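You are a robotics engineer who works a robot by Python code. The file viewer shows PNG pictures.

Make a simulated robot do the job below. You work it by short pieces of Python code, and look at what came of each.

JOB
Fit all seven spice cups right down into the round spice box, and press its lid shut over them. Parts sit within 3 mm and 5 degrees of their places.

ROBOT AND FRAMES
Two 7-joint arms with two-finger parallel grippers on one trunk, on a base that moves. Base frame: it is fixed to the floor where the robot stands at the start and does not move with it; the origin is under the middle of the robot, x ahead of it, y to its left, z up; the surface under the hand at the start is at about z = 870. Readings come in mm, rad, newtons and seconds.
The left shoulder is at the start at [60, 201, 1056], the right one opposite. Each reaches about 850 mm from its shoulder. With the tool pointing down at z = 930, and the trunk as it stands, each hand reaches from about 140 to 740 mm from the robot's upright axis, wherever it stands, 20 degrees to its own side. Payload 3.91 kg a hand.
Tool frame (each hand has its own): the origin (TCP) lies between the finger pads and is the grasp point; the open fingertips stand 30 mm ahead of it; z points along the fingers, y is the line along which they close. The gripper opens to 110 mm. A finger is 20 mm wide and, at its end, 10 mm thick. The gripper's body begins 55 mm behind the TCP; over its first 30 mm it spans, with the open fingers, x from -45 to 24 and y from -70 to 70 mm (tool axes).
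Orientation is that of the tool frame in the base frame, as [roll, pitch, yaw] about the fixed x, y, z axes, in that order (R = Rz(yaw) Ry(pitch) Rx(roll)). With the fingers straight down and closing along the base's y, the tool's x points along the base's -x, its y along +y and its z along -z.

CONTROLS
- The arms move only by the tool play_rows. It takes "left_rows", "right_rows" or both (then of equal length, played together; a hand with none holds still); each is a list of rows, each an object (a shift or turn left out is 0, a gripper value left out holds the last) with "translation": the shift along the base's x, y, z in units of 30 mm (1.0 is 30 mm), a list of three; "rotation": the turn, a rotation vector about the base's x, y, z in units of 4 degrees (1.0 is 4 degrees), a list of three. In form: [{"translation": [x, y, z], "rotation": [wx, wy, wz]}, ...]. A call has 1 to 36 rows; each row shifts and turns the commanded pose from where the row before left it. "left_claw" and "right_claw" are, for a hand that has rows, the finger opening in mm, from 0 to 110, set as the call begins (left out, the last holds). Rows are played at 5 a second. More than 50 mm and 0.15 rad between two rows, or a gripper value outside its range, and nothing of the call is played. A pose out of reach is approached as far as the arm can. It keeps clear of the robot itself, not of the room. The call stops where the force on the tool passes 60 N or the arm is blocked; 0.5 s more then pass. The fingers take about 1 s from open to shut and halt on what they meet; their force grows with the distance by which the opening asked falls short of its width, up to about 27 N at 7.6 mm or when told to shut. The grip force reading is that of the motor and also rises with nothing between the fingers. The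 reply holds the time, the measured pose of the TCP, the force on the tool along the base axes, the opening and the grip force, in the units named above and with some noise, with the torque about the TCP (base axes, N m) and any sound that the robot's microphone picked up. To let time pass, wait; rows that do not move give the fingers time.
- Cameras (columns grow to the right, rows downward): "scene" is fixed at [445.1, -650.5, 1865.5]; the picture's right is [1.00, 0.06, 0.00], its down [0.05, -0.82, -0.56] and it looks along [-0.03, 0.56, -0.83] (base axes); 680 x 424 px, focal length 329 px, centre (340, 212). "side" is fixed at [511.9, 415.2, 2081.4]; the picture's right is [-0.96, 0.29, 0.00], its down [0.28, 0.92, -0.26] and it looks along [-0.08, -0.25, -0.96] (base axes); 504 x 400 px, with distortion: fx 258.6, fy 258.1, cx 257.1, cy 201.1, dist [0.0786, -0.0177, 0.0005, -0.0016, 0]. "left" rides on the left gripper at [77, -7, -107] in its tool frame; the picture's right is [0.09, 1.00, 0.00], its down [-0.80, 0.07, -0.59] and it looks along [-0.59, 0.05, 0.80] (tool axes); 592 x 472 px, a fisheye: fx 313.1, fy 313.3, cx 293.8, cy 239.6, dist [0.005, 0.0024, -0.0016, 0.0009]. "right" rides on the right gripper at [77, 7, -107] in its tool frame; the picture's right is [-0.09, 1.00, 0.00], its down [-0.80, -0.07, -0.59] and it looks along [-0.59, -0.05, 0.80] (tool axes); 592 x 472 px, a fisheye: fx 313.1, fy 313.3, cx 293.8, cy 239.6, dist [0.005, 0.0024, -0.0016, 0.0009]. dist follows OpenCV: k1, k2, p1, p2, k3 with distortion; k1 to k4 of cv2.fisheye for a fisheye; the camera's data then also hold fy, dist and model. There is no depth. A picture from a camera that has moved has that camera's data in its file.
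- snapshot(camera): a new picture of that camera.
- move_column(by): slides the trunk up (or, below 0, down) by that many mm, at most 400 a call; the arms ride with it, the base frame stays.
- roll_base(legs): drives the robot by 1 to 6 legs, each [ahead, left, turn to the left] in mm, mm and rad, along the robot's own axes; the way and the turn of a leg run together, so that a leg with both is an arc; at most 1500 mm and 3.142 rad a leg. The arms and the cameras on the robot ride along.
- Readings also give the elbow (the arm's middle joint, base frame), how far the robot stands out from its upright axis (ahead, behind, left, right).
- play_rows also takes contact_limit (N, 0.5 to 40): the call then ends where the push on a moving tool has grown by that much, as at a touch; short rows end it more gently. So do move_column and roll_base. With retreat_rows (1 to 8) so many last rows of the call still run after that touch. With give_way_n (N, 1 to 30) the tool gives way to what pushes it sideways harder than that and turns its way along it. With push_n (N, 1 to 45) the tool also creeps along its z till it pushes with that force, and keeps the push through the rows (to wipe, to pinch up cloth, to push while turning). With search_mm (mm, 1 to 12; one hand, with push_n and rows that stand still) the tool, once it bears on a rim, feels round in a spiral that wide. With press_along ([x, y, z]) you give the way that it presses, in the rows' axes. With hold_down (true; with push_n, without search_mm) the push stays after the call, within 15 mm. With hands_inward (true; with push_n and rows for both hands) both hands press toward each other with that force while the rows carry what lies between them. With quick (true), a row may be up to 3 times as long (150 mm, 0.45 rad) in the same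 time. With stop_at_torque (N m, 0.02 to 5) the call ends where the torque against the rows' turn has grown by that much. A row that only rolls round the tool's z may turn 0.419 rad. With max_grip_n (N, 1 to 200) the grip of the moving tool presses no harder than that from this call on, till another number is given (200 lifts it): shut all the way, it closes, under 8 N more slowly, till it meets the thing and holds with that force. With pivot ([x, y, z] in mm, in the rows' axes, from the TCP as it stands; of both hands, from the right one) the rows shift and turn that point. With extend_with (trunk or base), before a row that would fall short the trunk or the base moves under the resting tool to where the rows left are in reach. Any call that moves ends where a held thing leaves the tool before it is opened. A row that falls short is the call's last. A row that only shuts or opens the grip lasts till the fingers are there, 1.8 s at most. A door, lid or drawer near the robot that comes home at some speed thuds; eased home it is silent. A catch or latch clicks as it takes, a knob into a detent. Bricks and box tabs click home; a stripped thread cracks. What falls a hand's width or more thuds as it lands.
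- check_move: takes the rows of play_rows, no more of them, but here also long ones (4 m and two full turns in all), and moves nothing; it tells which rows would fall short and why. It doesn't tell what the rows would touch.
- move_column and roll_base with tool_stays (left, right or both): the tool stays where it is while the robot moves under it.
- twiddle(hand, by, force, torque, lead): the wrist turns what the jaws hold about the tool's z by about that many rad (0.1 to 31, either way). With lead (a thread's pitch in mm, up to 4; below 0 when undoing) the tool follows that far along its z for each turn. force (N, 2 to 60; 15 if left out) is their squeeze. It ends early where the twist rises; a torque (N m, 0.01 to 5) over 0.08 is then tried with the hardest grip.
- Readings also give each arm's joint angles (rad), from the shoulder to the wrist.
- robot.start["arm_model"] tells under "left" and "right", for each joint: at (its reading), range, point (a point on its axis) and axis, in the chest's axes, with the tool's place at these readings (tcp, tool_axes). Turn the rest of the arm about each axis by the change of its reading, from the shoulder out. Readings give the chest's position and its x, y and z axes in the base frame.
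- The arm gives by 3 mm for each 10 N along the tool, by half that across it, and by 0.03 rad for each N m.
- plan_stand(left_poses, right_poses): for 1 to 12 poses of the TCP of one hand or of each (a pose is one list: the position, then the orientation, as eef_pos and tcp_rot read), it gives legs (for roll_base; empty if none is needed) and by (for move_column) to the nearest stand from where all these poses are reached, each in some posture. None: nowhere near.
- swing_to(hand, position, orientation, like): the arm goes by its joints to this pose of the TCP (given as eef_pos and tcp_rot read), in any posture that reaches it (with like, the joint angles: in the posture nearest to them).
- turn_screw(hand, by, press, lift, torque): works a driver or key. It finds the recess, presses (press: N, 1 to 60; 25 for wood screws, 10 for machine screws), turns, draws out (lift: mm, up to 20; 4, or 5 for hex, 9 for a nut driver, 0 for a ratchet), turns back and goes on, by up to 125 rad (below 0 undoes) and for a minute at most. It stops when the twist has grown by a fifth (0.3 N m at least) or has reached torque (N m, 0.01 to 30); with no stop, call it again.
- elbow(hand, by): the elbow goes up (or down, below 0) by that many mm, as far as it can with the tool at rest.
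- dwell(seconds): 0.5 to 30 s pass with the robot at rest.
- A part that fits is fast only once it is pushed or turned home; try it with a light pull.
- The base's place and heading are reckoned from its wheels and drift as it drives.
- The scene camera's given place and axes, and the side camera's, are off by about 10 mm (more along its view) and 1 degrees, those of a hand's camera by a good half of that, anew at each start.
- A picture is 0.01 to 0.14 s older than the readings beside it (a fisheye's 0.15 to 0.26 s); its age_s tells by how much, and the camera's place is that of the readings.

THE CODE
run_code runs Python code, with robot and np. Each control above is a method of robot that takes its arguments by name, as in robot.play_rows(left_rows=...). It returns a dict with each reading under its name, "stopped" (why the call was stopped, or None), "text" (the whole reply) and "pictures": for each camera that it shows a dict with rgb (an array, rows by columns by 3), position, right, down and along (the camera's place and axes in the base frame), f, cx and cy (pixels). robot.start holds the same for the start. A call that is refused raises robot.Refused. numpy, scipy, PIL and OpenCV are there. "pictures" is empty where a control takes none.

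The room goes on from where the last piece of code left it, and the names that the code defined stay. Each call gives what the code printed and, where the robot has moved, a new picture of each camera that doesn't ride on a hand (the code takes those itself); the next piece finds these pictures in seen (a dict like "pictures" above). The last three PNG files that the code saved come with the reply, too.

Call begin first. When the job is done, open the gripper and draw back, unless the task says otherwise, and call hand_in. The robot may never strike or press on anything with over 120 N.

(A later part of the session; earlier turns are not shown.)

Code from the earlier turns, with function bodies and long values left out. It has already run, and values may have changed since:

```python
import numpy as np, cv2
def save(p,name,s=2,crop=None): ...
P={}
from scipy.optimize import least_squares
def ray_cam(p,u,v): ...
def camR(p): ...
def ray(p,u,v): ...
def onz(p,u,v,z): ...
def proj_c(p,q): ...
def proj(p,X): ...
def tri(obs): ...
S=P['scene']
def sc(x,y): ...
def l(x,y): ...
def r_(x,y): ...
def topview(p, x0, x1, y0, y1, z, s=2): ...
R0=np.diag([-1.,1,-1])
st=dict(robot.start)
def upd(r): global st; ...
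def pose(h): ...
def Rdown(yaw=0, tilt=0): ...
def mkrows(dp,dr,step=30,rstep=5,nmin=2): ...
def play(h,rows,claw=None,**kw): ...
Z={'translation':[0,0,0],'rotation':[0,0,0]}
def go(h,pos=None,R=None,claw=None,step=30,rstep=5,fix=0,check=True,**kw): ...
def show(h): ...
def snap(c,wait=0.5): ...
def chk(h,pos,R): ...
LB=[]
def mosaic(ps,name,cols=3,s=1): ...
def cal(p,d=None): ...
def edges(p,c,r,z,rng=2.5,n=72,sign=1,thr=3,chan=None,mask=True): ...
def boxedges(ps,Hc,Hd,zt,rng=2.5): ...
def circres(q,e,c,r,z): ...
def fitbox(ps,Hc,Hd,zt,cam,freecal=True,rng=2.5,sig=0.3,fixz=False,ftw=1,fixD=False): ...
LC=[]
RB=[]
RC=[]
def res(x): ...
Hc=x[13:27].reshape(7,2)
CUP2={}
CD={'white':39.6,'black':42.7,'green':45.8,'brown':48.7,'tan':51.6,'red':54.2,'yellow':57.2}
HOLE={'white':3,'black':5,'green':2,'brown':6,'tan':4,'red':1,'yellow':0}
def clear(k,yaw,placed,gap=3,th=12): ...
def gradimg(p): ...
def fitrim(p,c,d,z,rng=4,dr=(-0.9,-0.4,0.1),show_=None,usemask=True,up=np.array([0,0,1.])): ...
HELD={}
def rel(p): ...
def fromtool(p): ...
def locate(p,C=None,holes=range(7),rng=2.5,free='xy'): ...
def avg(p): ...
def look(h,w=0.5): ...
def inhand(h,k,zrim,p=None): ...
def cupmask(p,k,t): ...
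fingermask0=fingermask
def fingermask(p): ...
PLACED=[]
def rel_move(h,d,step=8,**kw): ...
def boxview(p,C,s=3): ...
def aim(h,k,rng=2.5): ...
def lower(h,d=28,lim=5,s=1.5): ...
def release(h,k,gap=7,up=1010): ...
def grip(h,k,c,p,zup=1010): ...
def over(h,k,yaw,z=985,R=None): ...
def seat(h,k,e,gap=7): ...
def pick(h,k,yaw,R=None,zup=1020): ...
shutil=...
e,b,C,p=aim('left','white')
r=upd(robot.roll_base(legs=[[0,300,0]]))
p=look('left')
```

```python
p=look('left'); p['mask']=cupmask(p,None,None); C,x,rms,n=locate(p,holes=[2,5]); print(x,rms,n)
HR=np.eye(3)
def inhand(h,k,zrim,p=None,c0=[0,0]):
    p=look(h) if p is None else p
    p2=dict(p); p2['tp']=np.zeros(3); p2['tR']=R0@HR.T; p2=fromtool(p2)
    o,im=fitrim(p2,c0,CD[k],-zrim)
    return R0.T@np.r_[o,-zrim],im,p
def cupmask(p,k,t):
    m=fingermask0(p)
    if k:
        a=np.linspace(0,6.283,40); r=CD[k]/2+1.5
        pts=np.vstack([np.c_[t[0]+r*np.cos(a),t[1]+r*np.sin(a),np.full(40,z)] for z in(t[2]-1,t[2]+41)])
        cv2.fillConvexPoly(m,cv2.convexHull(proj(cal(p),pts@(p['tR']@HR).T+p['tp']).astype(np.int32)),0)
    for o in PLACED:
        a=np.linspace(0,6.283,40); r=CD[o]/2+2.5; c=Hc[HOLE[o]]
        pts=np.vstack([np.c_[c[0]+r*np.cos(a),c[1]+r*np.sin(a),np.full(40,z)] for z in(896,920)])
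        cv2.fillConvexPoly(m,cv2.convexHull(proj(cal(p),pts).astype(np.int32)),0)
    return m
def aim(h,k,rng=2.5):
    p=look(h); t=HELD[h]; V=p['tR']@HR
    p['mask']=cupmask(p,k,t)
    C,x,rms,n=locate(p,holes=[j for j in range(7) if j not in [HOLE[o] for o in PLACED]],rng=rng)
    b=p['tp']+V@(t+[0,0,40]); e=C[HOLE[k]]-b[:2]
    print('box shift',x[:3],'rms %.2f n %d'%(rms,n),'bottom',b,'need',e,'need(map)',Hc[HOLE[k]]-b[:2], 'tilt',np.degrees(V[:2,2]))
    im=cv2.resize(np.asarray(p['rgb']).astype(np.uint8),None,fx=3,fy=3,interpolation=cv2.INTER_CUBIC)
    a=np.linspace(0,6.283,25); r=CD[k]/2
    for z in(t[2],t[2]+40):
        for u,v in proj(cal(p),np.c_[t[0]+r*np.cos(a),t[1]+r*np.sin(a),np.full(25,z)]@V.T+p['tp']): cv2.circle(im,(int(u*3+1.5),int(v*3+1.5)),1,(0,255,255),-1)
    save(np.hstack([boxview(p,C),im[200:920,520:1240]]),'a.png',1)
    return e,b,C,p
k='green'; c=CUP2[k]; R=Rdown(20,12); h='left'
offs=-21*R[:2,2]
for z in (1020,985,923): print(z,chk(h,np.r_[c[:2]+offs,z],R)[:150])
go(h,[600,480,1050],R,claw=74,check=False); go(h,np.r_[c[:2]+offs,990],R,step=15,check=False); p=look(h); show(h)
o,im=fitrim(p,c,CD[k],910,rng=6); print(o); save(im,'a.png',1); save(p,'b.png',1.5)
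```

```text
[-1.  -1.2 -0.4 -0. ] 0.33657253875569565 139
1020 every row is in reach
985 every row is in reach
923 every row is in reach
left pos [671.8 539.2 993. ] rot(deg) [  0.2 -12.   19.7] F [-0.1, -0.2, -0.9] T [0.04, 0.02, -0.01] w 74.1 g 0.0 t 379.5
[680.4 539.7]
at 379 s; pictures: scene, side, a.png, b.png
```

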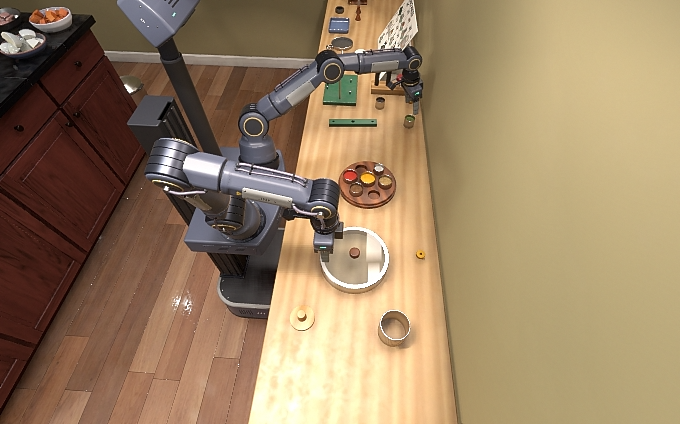

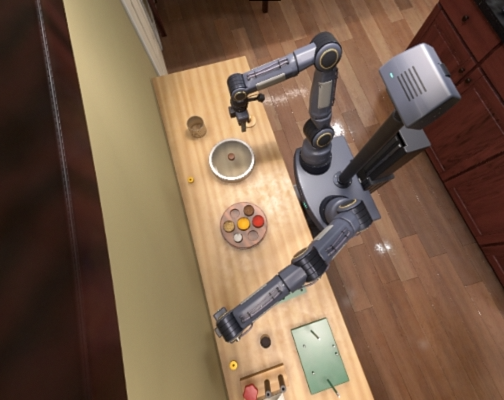

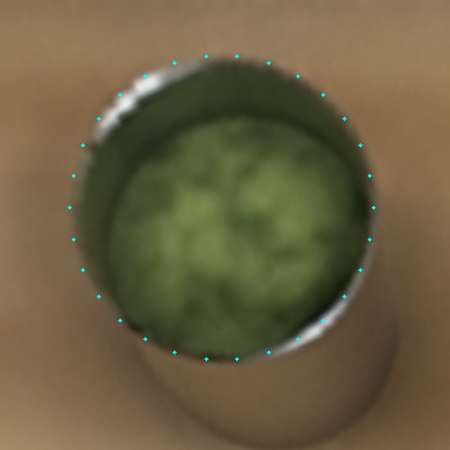

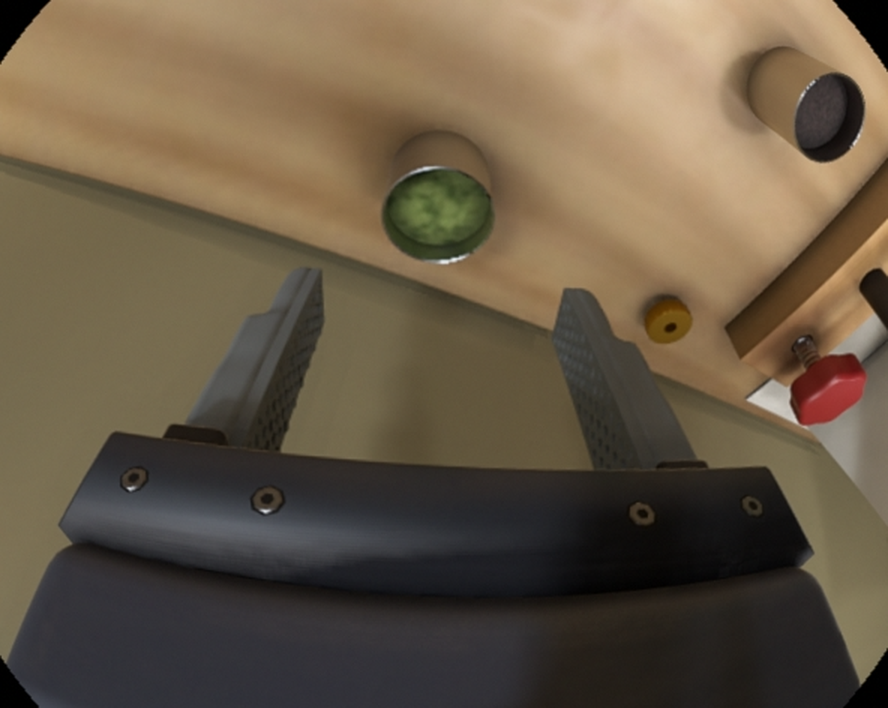

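```python
def grip(h,k,c,p,zup=1010,yaw=0,tilt=0):
    global HR
    offs=-21*Rdown(yaw,tilt)[:2,2]
    d=np.r_[c+offs,947]-p['tp']; rel_move(h,d,12)
    p=look(h); o,_=fitrim(p,c,CD[k],910); d=np.r_[o+offs,923]-p['tp']; print('corr',d)
    assert np.linalg.norm(d[:2])<6
    r=rel_move(h,d,6,contact_limit=6); assert not r['stopped']
    p0=look(h); o,im0=fitrim(p0,o,CD[k],910); print('cup before',o,'tcp',p0['tp'])
    play(h,[Z]*8,claw=0,max_grip_n=18); show(h)
    p1=look(h); zr=(p1['tp'][2]+p0['tp'][2])/2-910
    HR=Rdown(yaw,tilt).T@Rdown(yaw,0); c0=[21*np.sin(np.radians(tilt)),0]
    t1,im1,p1=inhand(h,k,zr,p1,c0)
    rel_move(h,[0,0,15],6); rel_move(h,[0,0,zup-938],15)
    t2,im2,p2=inhand(h,k,zr,None,c0); show(h); print('in hand',t1,t2)
    HELD[h]=t2
    mosaic([im0,im1,im2],'a.png'); save(p2,'b.png',1.3)
CD['green']=45.4
grip('left','green',o,p,1000,20,12)
```

```text
corr [ -1.4   0.3 -23.3]
cup before [680.  539.7] tcp [675.9 538.5 924. ]
left pos [675.2 538.5 923.4] rot(deg) [  0.2 -12.1  19.7] F [0.2, -1.2, -0.7] T [0.02, 0.03, 0.0] w 45.1 g 16.0 t 386.6
left pos [ 677.1  538.4 1000. ] rot(deg) [  0.2 -12.1  19.7] F [-0.6, -0.1, -0.1] T [0.03, -0.02, -0.03] w 45.1 g 15.7 t 390.5
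in hand [-4.9  0.9 13.7] [-4.8  0.8 13.7]
at 391 s; pictures: scene, side, a.png, b.png
```

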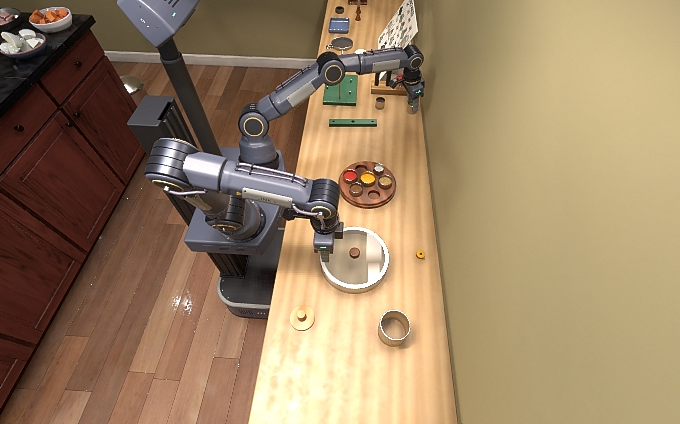

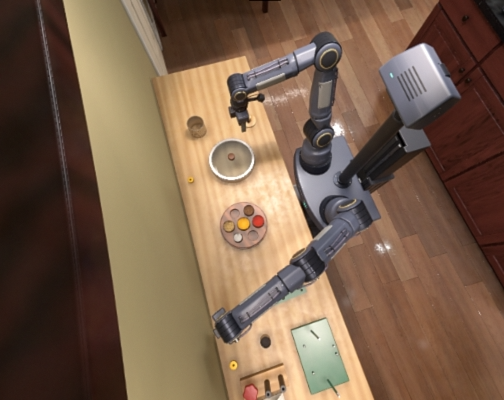

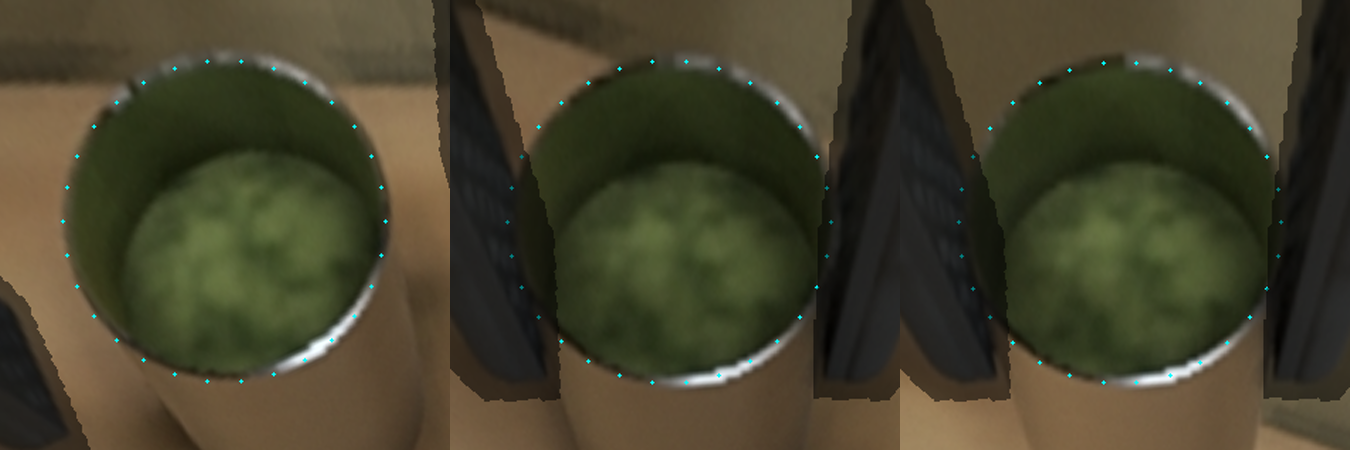

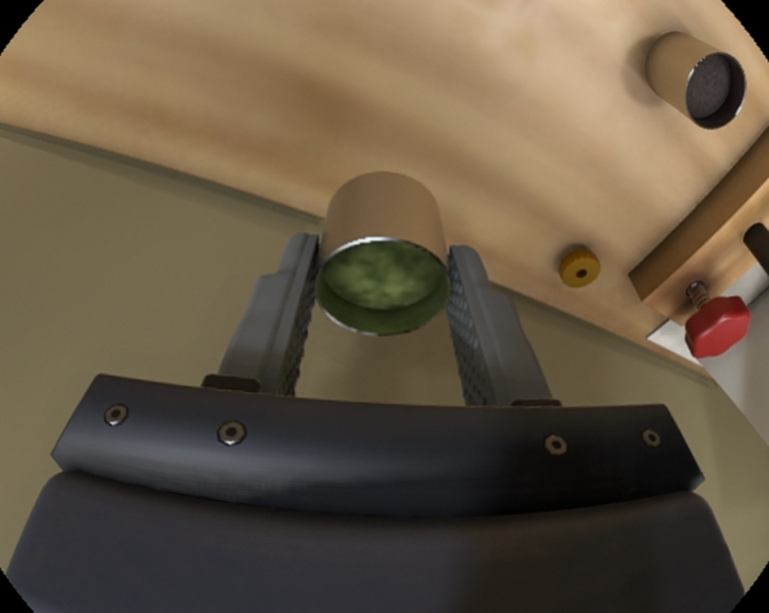

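```python
HELD['left']=np.array([-5.1,0.2,13.7]); Hc0=Hc.copy(); Hc=Hc+[-0.5,-0.8]
def over(h,k,yaw,z=985,tilt=0):
    R=Rdown(yaw,tilt); t=HELD[h]; tgt=np.r_[Hc[HOLE[k]],0]-R@HR@np.r_[t[:2],0]
    go(h,[tgt[0],tgt[1],1030],R,step=22,rstep=4,check=False); go(h,[tgt[0],tgt[1],z],R,step=12,check=False)
    e,b,C,p=aim(h,k)
    assert np.linalg.norm(e)<6
    rel_move(h,[e[0],e[1],926-b[2]])
    r=rel_move(h,[0,0,-24],6,contact_limit=5); assert not r['stopped']
    return aim(h,k)
go('left',[580,440,1030],Rdown(30,12),step=20,check=False)
print(chk('left',[472,230,930],Rdown(82,12)))
e,b,C,p=over('left','green',82,tilt=12)
```

```text
every row is in reach
box shift [-0.2 -0.8 -0. ] rms 0.20 n 38 bottom [470.2 232.7 930.1] need [1.8 0.9] need(map) [2.  1.7] tilt [ 0.3 -0.2]
box shift [-0.   0.3  0. ] rms 0.35 n 33 bottom [471.  235.1 901.5] need [ 1.2 -0.4] need(map) [ 1.3 -0.7] tilt [ 0.4 -0.3]
at 402 s; pictures: scene, side, a.png
```

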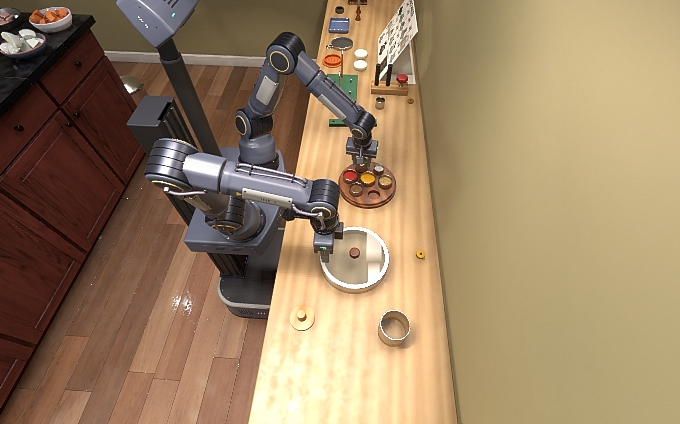

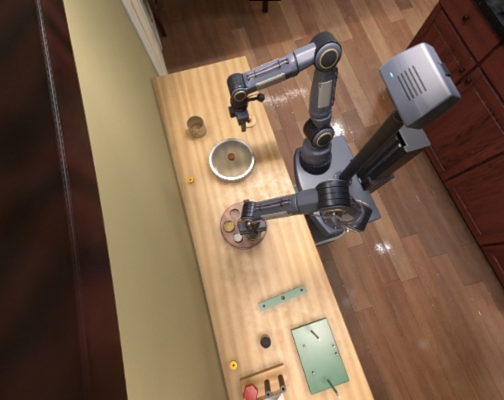

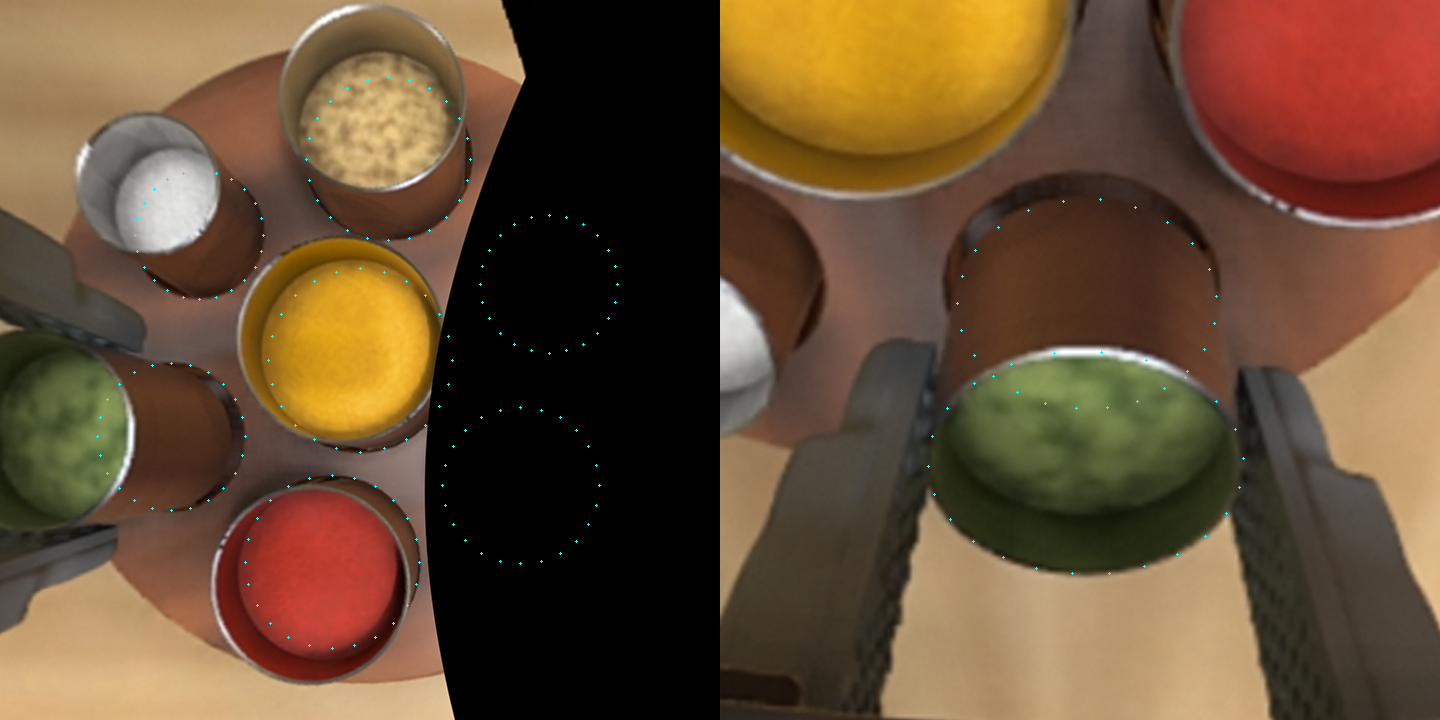

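```python
def seat(h,k,e,gap=7):
    rel_move(h,[e[0],e[1],0]); lower(h)
    zb=pose(h)[0][2]-HELD[h][2]-40
    if zb>883.5:
        print('NOT DOWN'); save(look(h),'b.png',1.3); return False
    play(h,[{'translation':[0,0,-1/30]}]*2+[Z]*4); show(h); print('pressed bottom z',pose(h)[0][2]-HELD[h][2]-40)
    rel_move(h,[0,0,1.2]); p=release(h,k,gap); save(p,'b.png',1.5); return True
if seat('left','green',e):
    shutil.copy('b.png','c.png')
    k='black'; c=CUP2[k]
    for y in(30,60,80):
        for z in (1010,985,923): print(y,z,chk('left',np.r_[c[:2],z],Rdown(y))[:100])
    print('peg',tri([(cal(LC[4]),970-592,741-472),(cal(LC[3]),520,731-472)]))
    go('left',[500,560,1060],Rdown(60),claw=70,check=False); p=look('left'); save(p,'a.png',1.5)
```

```text
STOPPED: stopped in row 17 (left hand): the force on the tool changed by as much as was asked; the commanded pose now lies on the row's line, as far along as the tool got
left pos [472.6 229.  933.2] rot(deg) [ -0.4 -11.7  82.1] F [-1.0, 0.3, -1.9] T [-0.02, -0.03, 0.0] w 45.0 g 16.1 t 406.9
cup bottom z 879.5
left pos [472.8 228.9 933. ] rot(deg) [ -0.3 -11.9  82. ] F [0.0, 0.3, 3.3] T [0.05, 0.07, -0.01] w 45.0 g 15.9 t 408.2
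pressed bottom z 879.3
left pos [473.2 230.1 932.8] rot(deg) [ -0.3 -11.9  82. ] F [-0.3, -0.2, 0.9] T [0.01, -0.04, -0.01] w 52.0 g 0.1 t 410.7
30 1010 every row is in reach
30 985 every row is in reach
30 923 every row is in reach
60 1010 every row is in reach
60 985 every row is in reach
60 923 every row is in reach
80 1010 every row is in reach
80 985 every row is in reach
80 923 every row is in reach
peg (array([523.3, 714.1, 959.8]), [array([ -0.7, -15.4]), array([ 0.7, 13.6])])
at 418 s; pictures: scene, side, b.png, c.png, a.png
```

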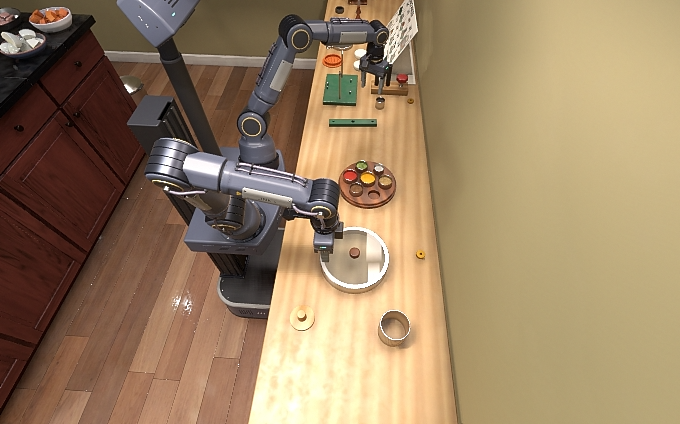

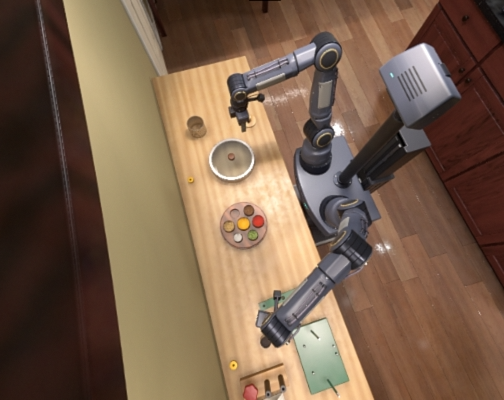

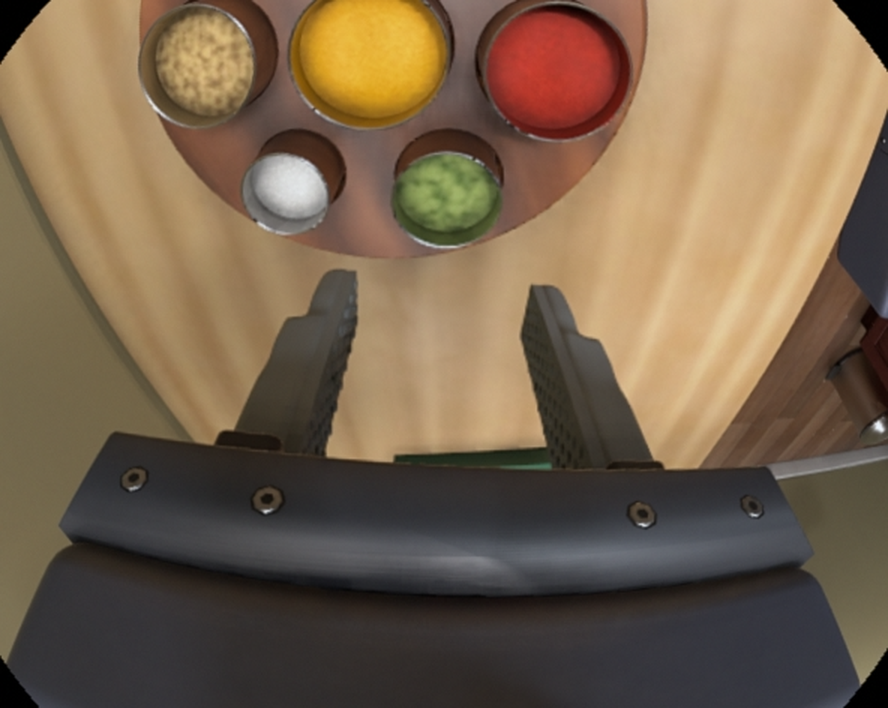

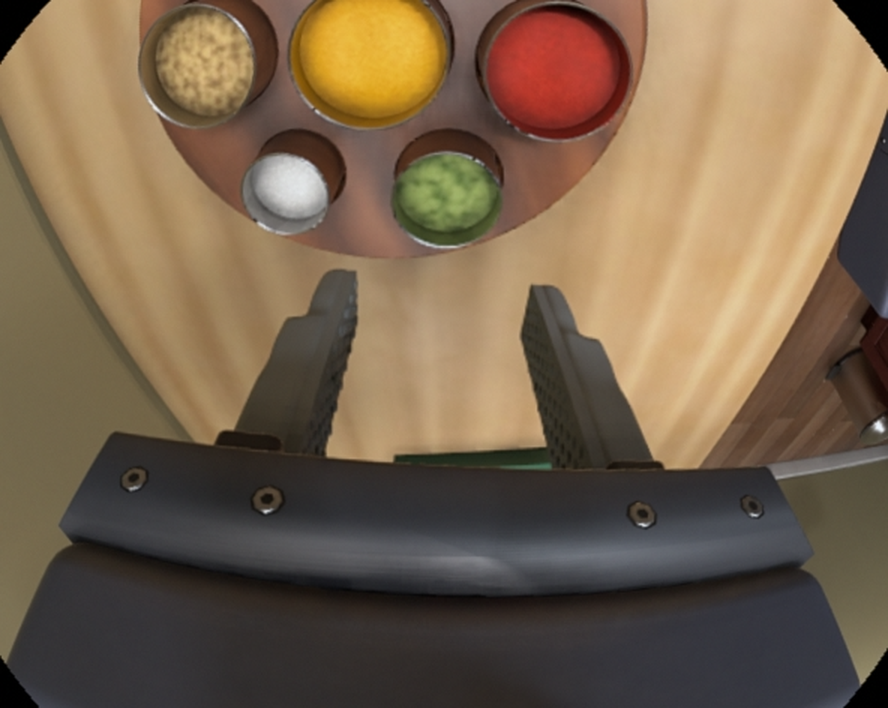

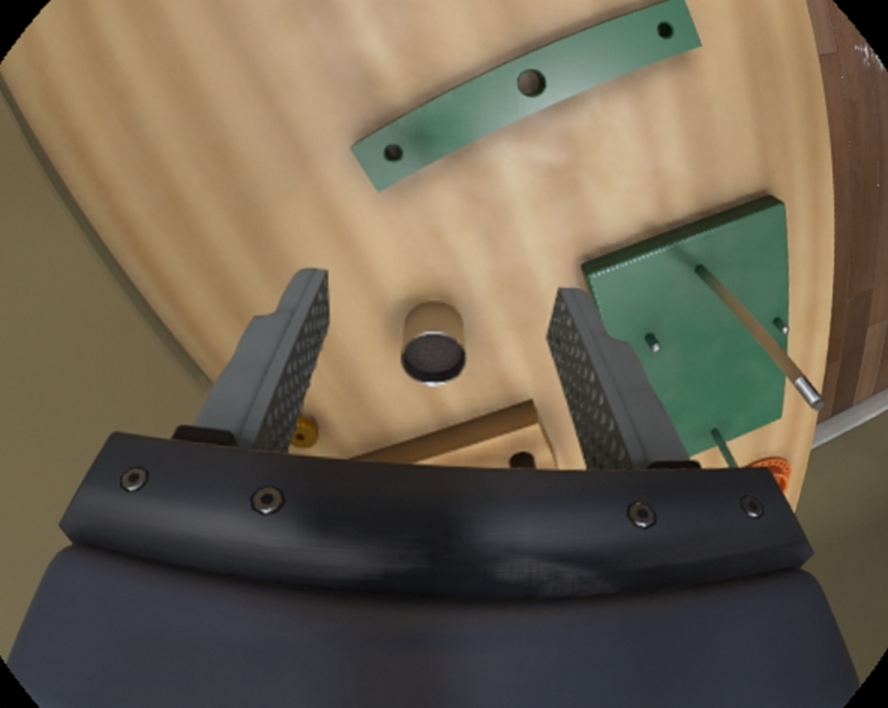

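```python
def post(q,b,t,zb):
    B=onz(q,*b,zb); d=ray(q,*t)[0]; s=np.dot(B[:2]-q['position'][:2],d[:2])/np.dot(d[:2],d[:2]); return B,q['position']+s*d
print('post',post(cal(p),(467,179),(543,268),885))
Lq=cal(dict(P['left'],cam='left'))
print('peg1',post(Lq,(555,230),(581.5,261),895)); print('peg2',post(Lq,(543.5,251.5),(567.5,282.5),895))
print('peg1 scene',post(S,sc(441,252)[1:],sc(444,194)[1:],895)); print('card',onz(Lq,566,231,880),onz(S,*sc(447,240)[1:],875))
print('rack corner',onz(cal(p),533/1.5,401/1.5,870))
o,im=fitrim(p,CUP2['black'],CD['black'],910); print(o, st['left_elbow'])
```

```text
post (array([351.9, 685.6, 885. ]), array([ 353.4,  686.6, 1026.5]))
peg1 (array([535.6, 808.4, 895. ]), array([537.9, 807.5, 994.8]))
peg2 (array([593.1, 809.7, 895. ]), array([594.1, 809.2, 994. ]))
peg1 scene (array([544.6, 779.2, 895. ]), array([540. , 779.5, 995.4]))
card [542.6 872.6 880. ] [557.  842.6 875. ]
rack corner [504.8 761.3 870. ]
[548.2 658.5] [225.6, 417.1, 1322.7]
at 418 s; pictures: none, as the robot has not moved
```

```python
CD['black']=42.4
k='black'; h='left'; c=o; R=Rdown(70)
go(h,[c[0],c[1],1015],R,claw=70,step=20,check=False); go(h,[c[0],c[1],985],R,step=15,check=False); p=look(h); show(h)
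o,im=fitrim(p,c,CD[k],910); print(o)
grip(h,k,o,p,1000,70,0)
```

```text
left pos [550.5 658.4 984.7] rot(deg) [ 0.1  0.2 69.9] F [-0.1, 0.4, 0.0] T [-0.02, 0.01, 0.0] w 70.2 g 0.0 t 422.2
[549.7 659.6]
corr [ -0.4  -0.2 -25.3]
cup before [549.9 659.3] tcp [549.3 658.7 923.1]
left pos [549.1 658.2 924.1] rot(deg) [ 0.2 -0.3 70.1] F [0.5, -0.4, -0.9] T [0.02, -0.02, -0.02] w 42.3 g 15.9 t 429.3
left pos [ 550.9  659.  1000.5] rot(deg) [ 0.2 -0.3 70.1] F [0.4, -0.5, -0.1] T [-0.01, -0.02, -0.03] w 42.3 g 15.8 t 432.9
in hand [-0.1  0.  13.8] [-0.6 -0.1 13.8]
at 433 s; pictures: scene, side, a.png, b.png
```

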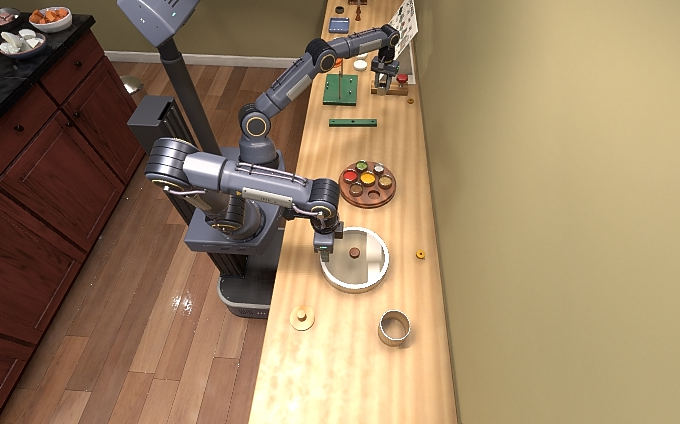

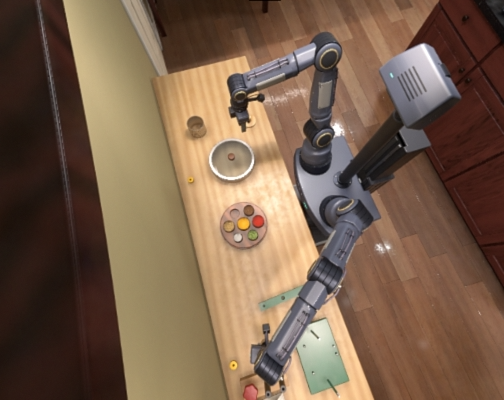

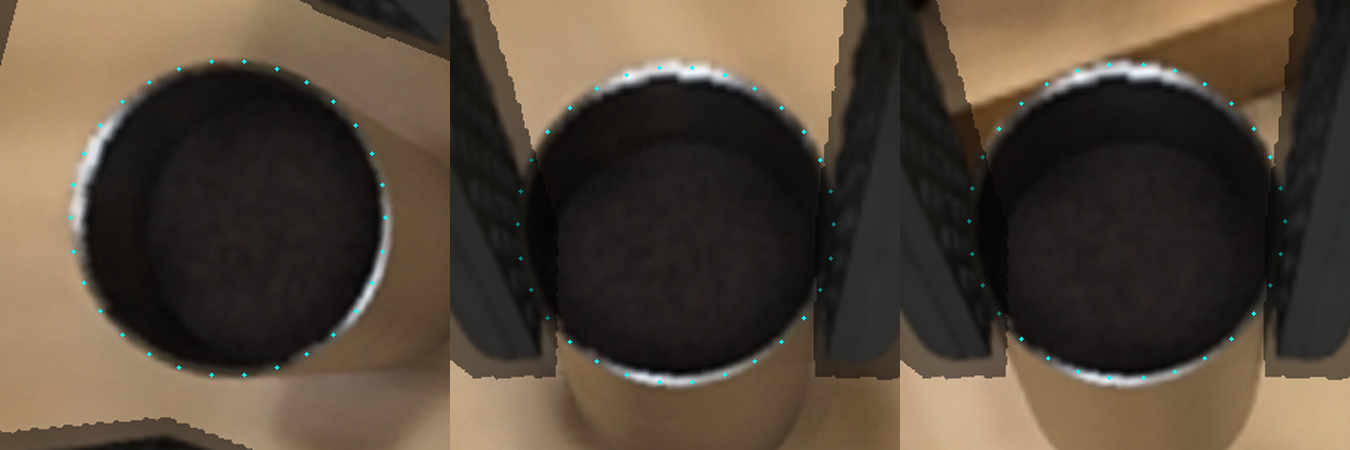

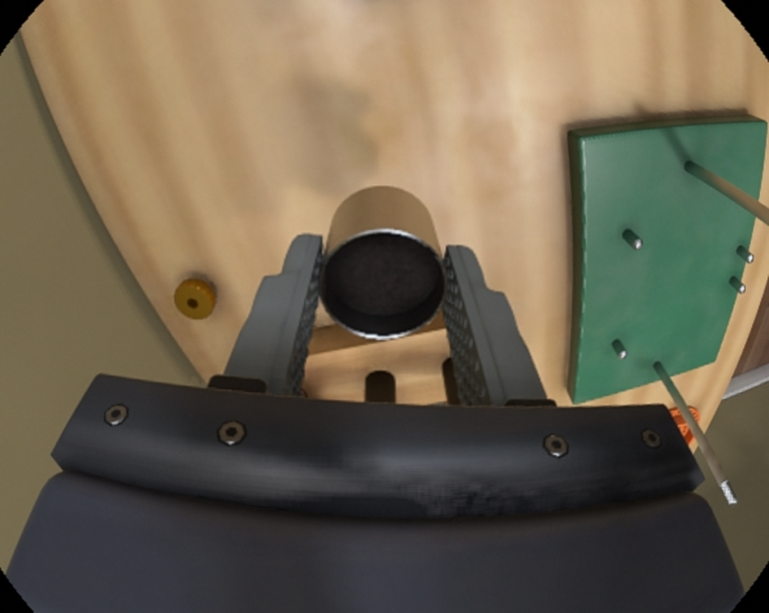

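```python
HELD['left']=np.array([-0.3,0.0,13.8])
go('left',[540,520,1030],Rdown(50),step=20,check=False); go('left',[520,300,1040],Rdown(-10),step=22,rstep=4,check=False)
print([ (y,round(clear('black',y,PLACED),1)) for y in range(-80,-55,3)])
print(chk('left',[523,109,930],Rdown(-70)))
e,b,C,p=over('left','black',-70)
```

```text
[(-80, np.float64(5.9)), (-77, np.float64(6.2)), (-74, np.float64(6.7)), (-71, np.float64(7.5)), (-68, np.float64(7.1)), (-65, np.float64(6.2)), (-62, np.float64(5.4)), (-59, np.float64(4.9)), (-56, np.float64(4.6))]
every row is in reach
box shift [ 0.2 -1.2 -0. ] rms 0.45 n 25 bottom [524.5 109.3 930.6] need [-1.3 -2. ] need(map) [-1.5 -0.8] tilt [-0.  -0.2]
box shift [ 0.9 -2.2  0. ] rms 0.31 n 9 bottom [523.  107.3 902.6] need [ 0.9 -1. ] need(map) [0.  1.2] tilt [-0.  -0.2]
at 450 s; pictures: scene, side, a.png
```

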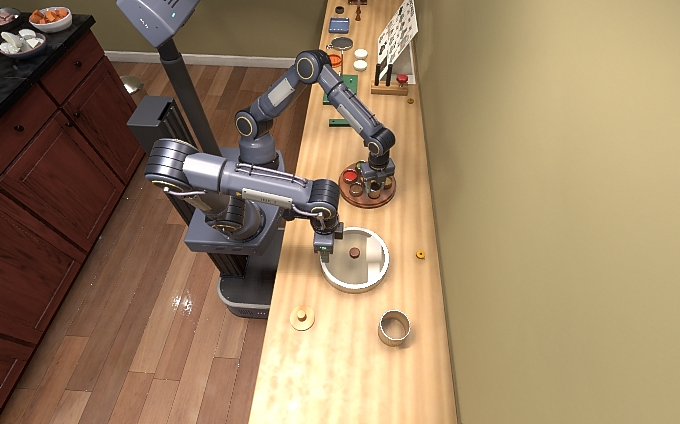

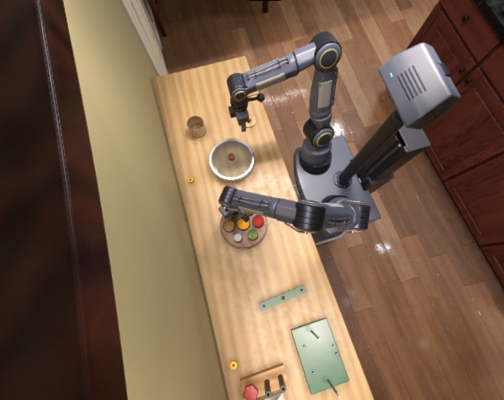

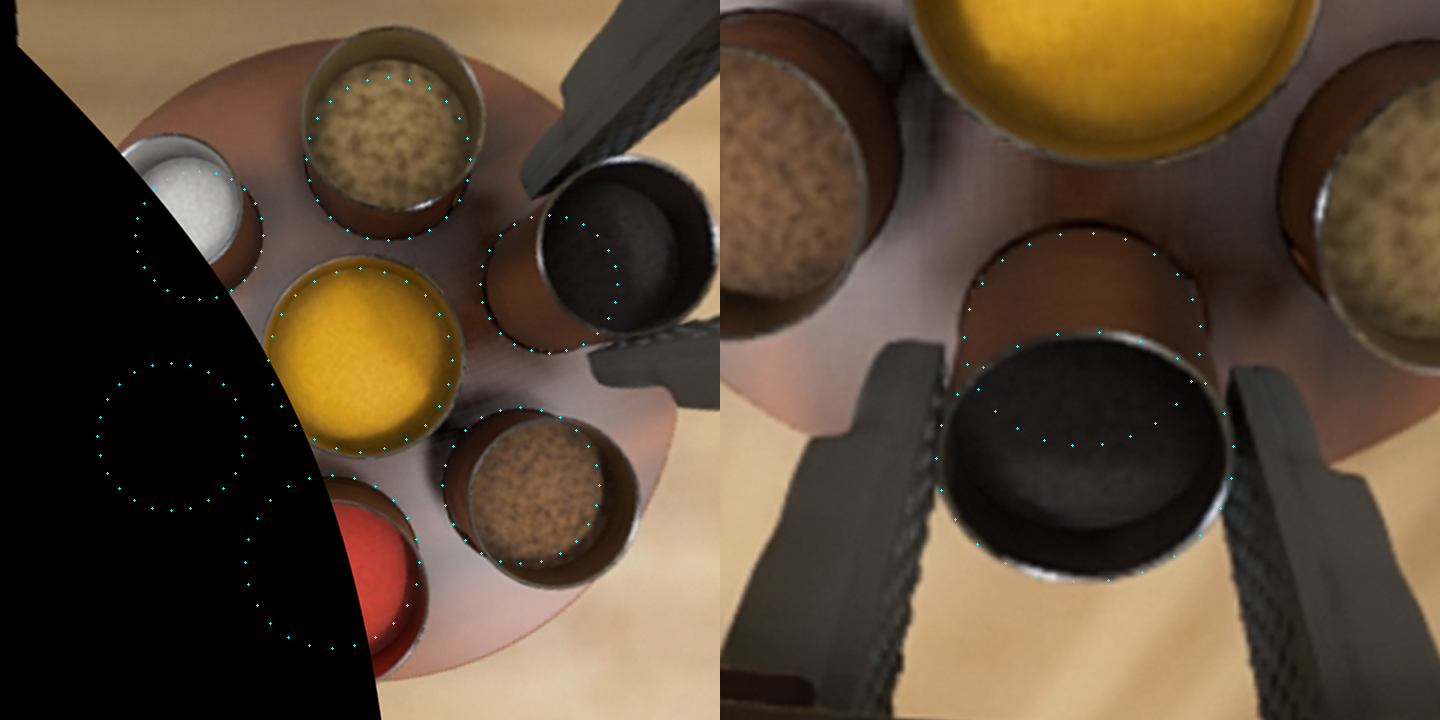

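```python
ok=seat('left','black',np.array([1.0,-1.2]),gap=6)
if ok:
    FB=[]
    for pos,yaw in (([490,172,1030],-50),([480,172,1030],0),([500,150,1030],60)):
        go('left',pos,Rdown(yaw),claw=110,check=False); FB.append(look('left'))
    mosaic([topview(cal(q),378,618,52,292,920,2.4)[:576,:576] for q in FB],'a.png')
    save(FB[1],'b.png',2)
```

```text
STOPPED: stopped in row 19 (left hand): the force on the tool changed by as much as was asked; the commanded pose now lies on the row's line, as far along as the tool got
left pos [523.7 106.3 933.4] rot(deg) [  0.    0.  -70.3] F [0.6, 1.7, -1.2] T [0.05, -0.07, 0.0] w 42.3 g 15.7 t 455.1
cup bottom z 879.6
left pos [523.6 106.5 933.2] rot(deg) [  0.1  -0.2 -70.3] F [0.0, 0.5, 6.4] T [0.01, -0.03, 0.01] w 42.3 g 15.6 t 456.3
pressed bottom z 879.4000000000001
left pos [522.4 107.1 933.2] rot(deg) [ -0.2   0.  -70.3] F [-0.6, -0.5, -0.2] T [0.0, 0.0, 0.03] w 48.3 g 0.0 t 459.0
at 472 s; pictures: scene, side, a.png, b.png
```

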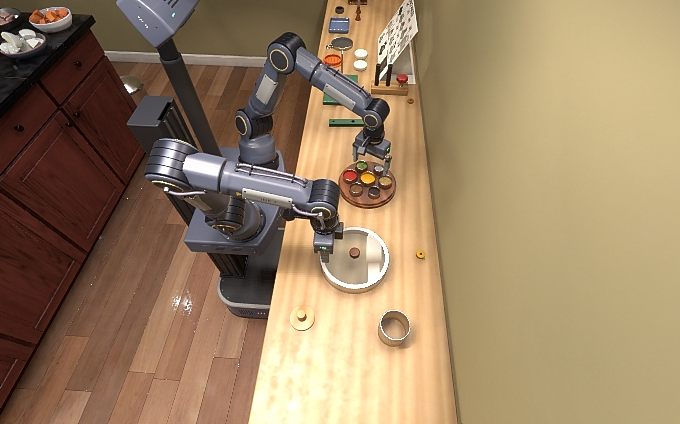

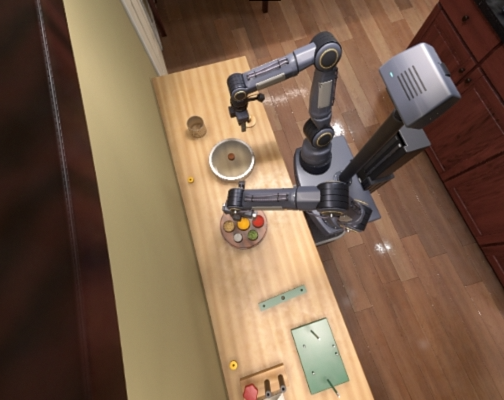

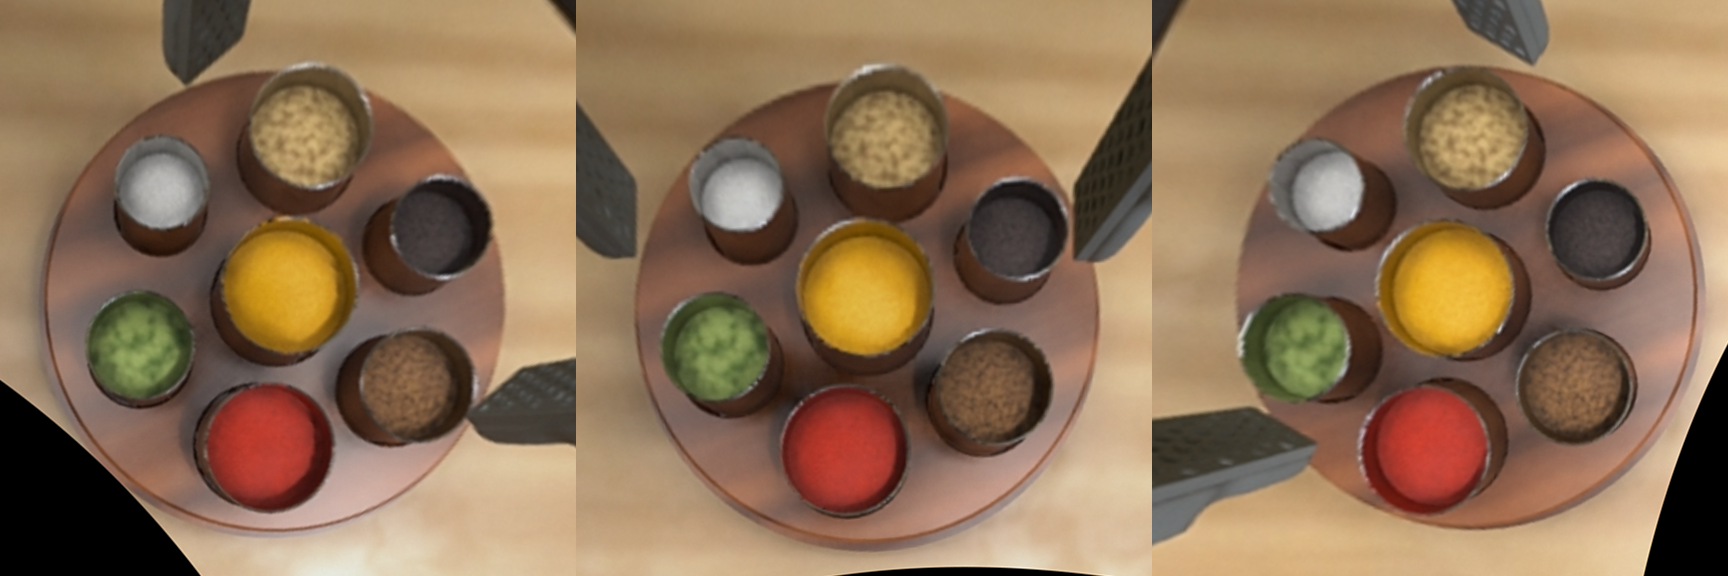

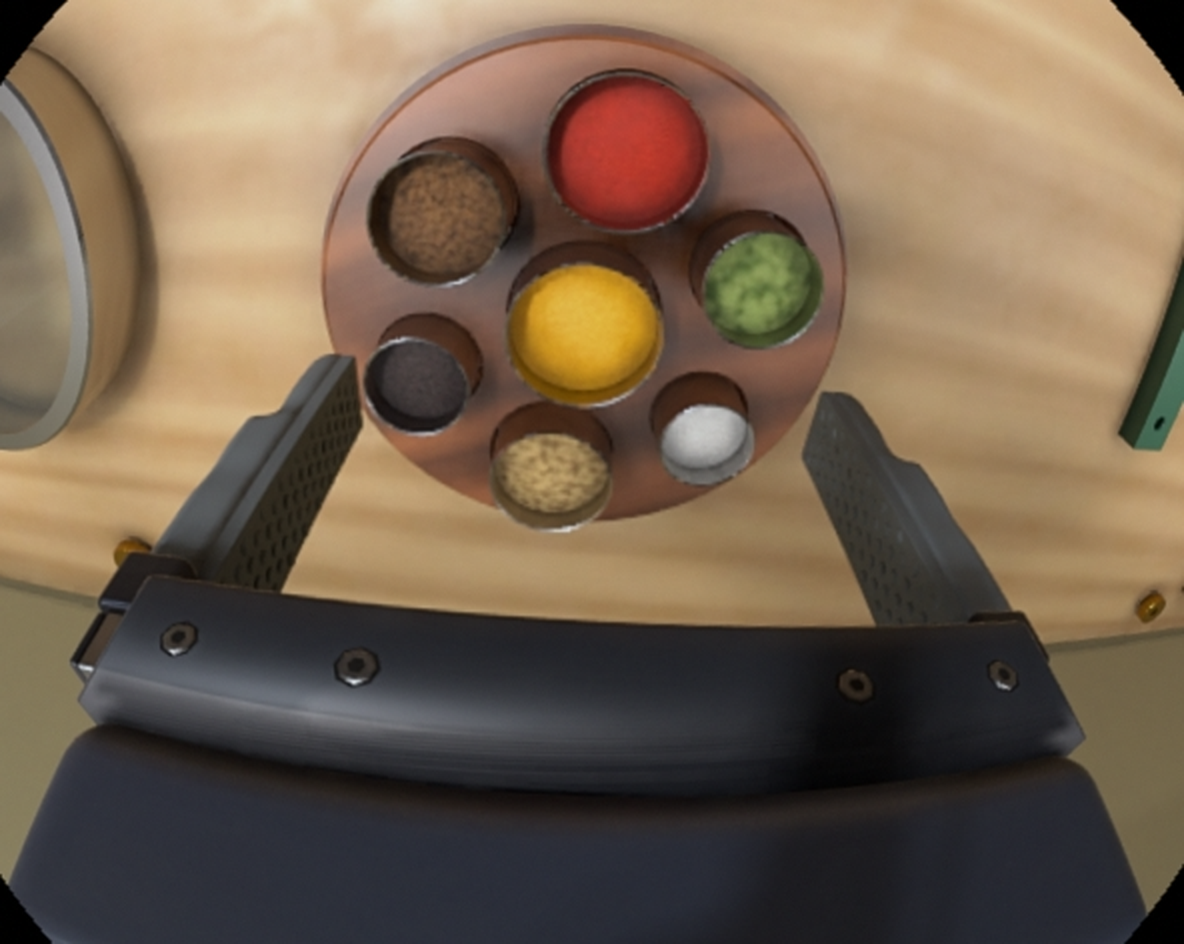

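```python
def profile(p,c,r0,r1,z0,z1,s=12,da=0):
    q=cal(p); v=q['position'][:2]-c; a=np.arctan2(v[1],v[0])+da
    rr=np.arange(r0,r1,1/s); zz=np.arange(z1,z0,-1/s); Rr,Zz=np.meshgrid(rr,zz); acc=0
    for b in np.linspace(-.04,.04,9):
        W=np.stack([c[0]+Rr.ravel()*np.cos(a+b),c[1]+Rr.ravel()*np.sin(a+b),Zz.ravel()],-1)
        uv=proj(q,W).reshape(Rr.shape+(2,)).astype(np.float32)
        acc=acc+cv2.remap(np.asarray(p['rgb']).astype(np.uint8),uv[...,0],uv[...,1],cv2.INTER_CUBIC).astype(float)/9
    im=np.clip(255*(acc/255)**0.6,0,255).astype(np.uint8).copy()
    for r in range(r0,r1,5):
        for z in range(z0,z1,5): cv2.circle(im,(int((r-r0)*s),int((z1-z)*s)),2,(0,255,255),-1)
    return im
ims=[profile(avg(q),Hc0[0],95,125,865,905) for q in (LB[1],LB[7],LC[0],RC[2],RC[1])]
mosaic(ims,'a.png',5)
# lid
def fitcirc(ps,c,r,z,rng=3,sign=0,thr=8,fixz=False):
    for it in range(3):
        Es=[edges(p,c,r,z,rng=rng,sign=sign,thr=thr,n=120) for p in ps]; qs=[cal(p) for p in ps]
        def res(x): return np.concatenate([circres(q,e,x[:2],x[2],z if fixz else x[3]) for q,e in zip(qs,Es) if len(e)]+[[(x[3]-z)*0.01]])
        s=least_squares(res,np.r_[c,r,z],loss='cauchy',f_scale=0.5); c=s.x[:2]; r=s.x[2]; z=z if fixz else s.x[3]; rng=max(rng*0.7,1.5)
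    return c,r,z,np.median(np.abs(s.fun)),[len(e) for e in Es]
lp=[avg(q) for q in (RC[3],RC[4],RC[5],RC[2])]
print('outer',fitcirc(lp,[459.5,-158],110.5,912)); print('inner',fitcirc(lp,[459.5,-158],98.5,912))
ims=[profile(avg(q),np.array([459.5,-158]),95,125,865,920,10) for q in (RC[5],RC[2],LB[0],RB[0])]+[profile(avg(q),np.array([459.5,-158]),0,30,895,950,10) for q in (RC[5],RC[6])]
mosaic(ims,'b.png',6)
```

```text
outer (array([ 460.7, -157.8]), np.float64(111.32141183222416), np.float64(911.2337759260122), np.float64(0.25376830235550807), [101, 91, 73, 53])
inner (array([ 460.5, -157.7]), np.float64(99.75209940350273), np.float64(911.531570060967), np.float64(0.2774905160347636), [114, 105, 64, 48])
at 472 s; pictures: a.png, b.png
```

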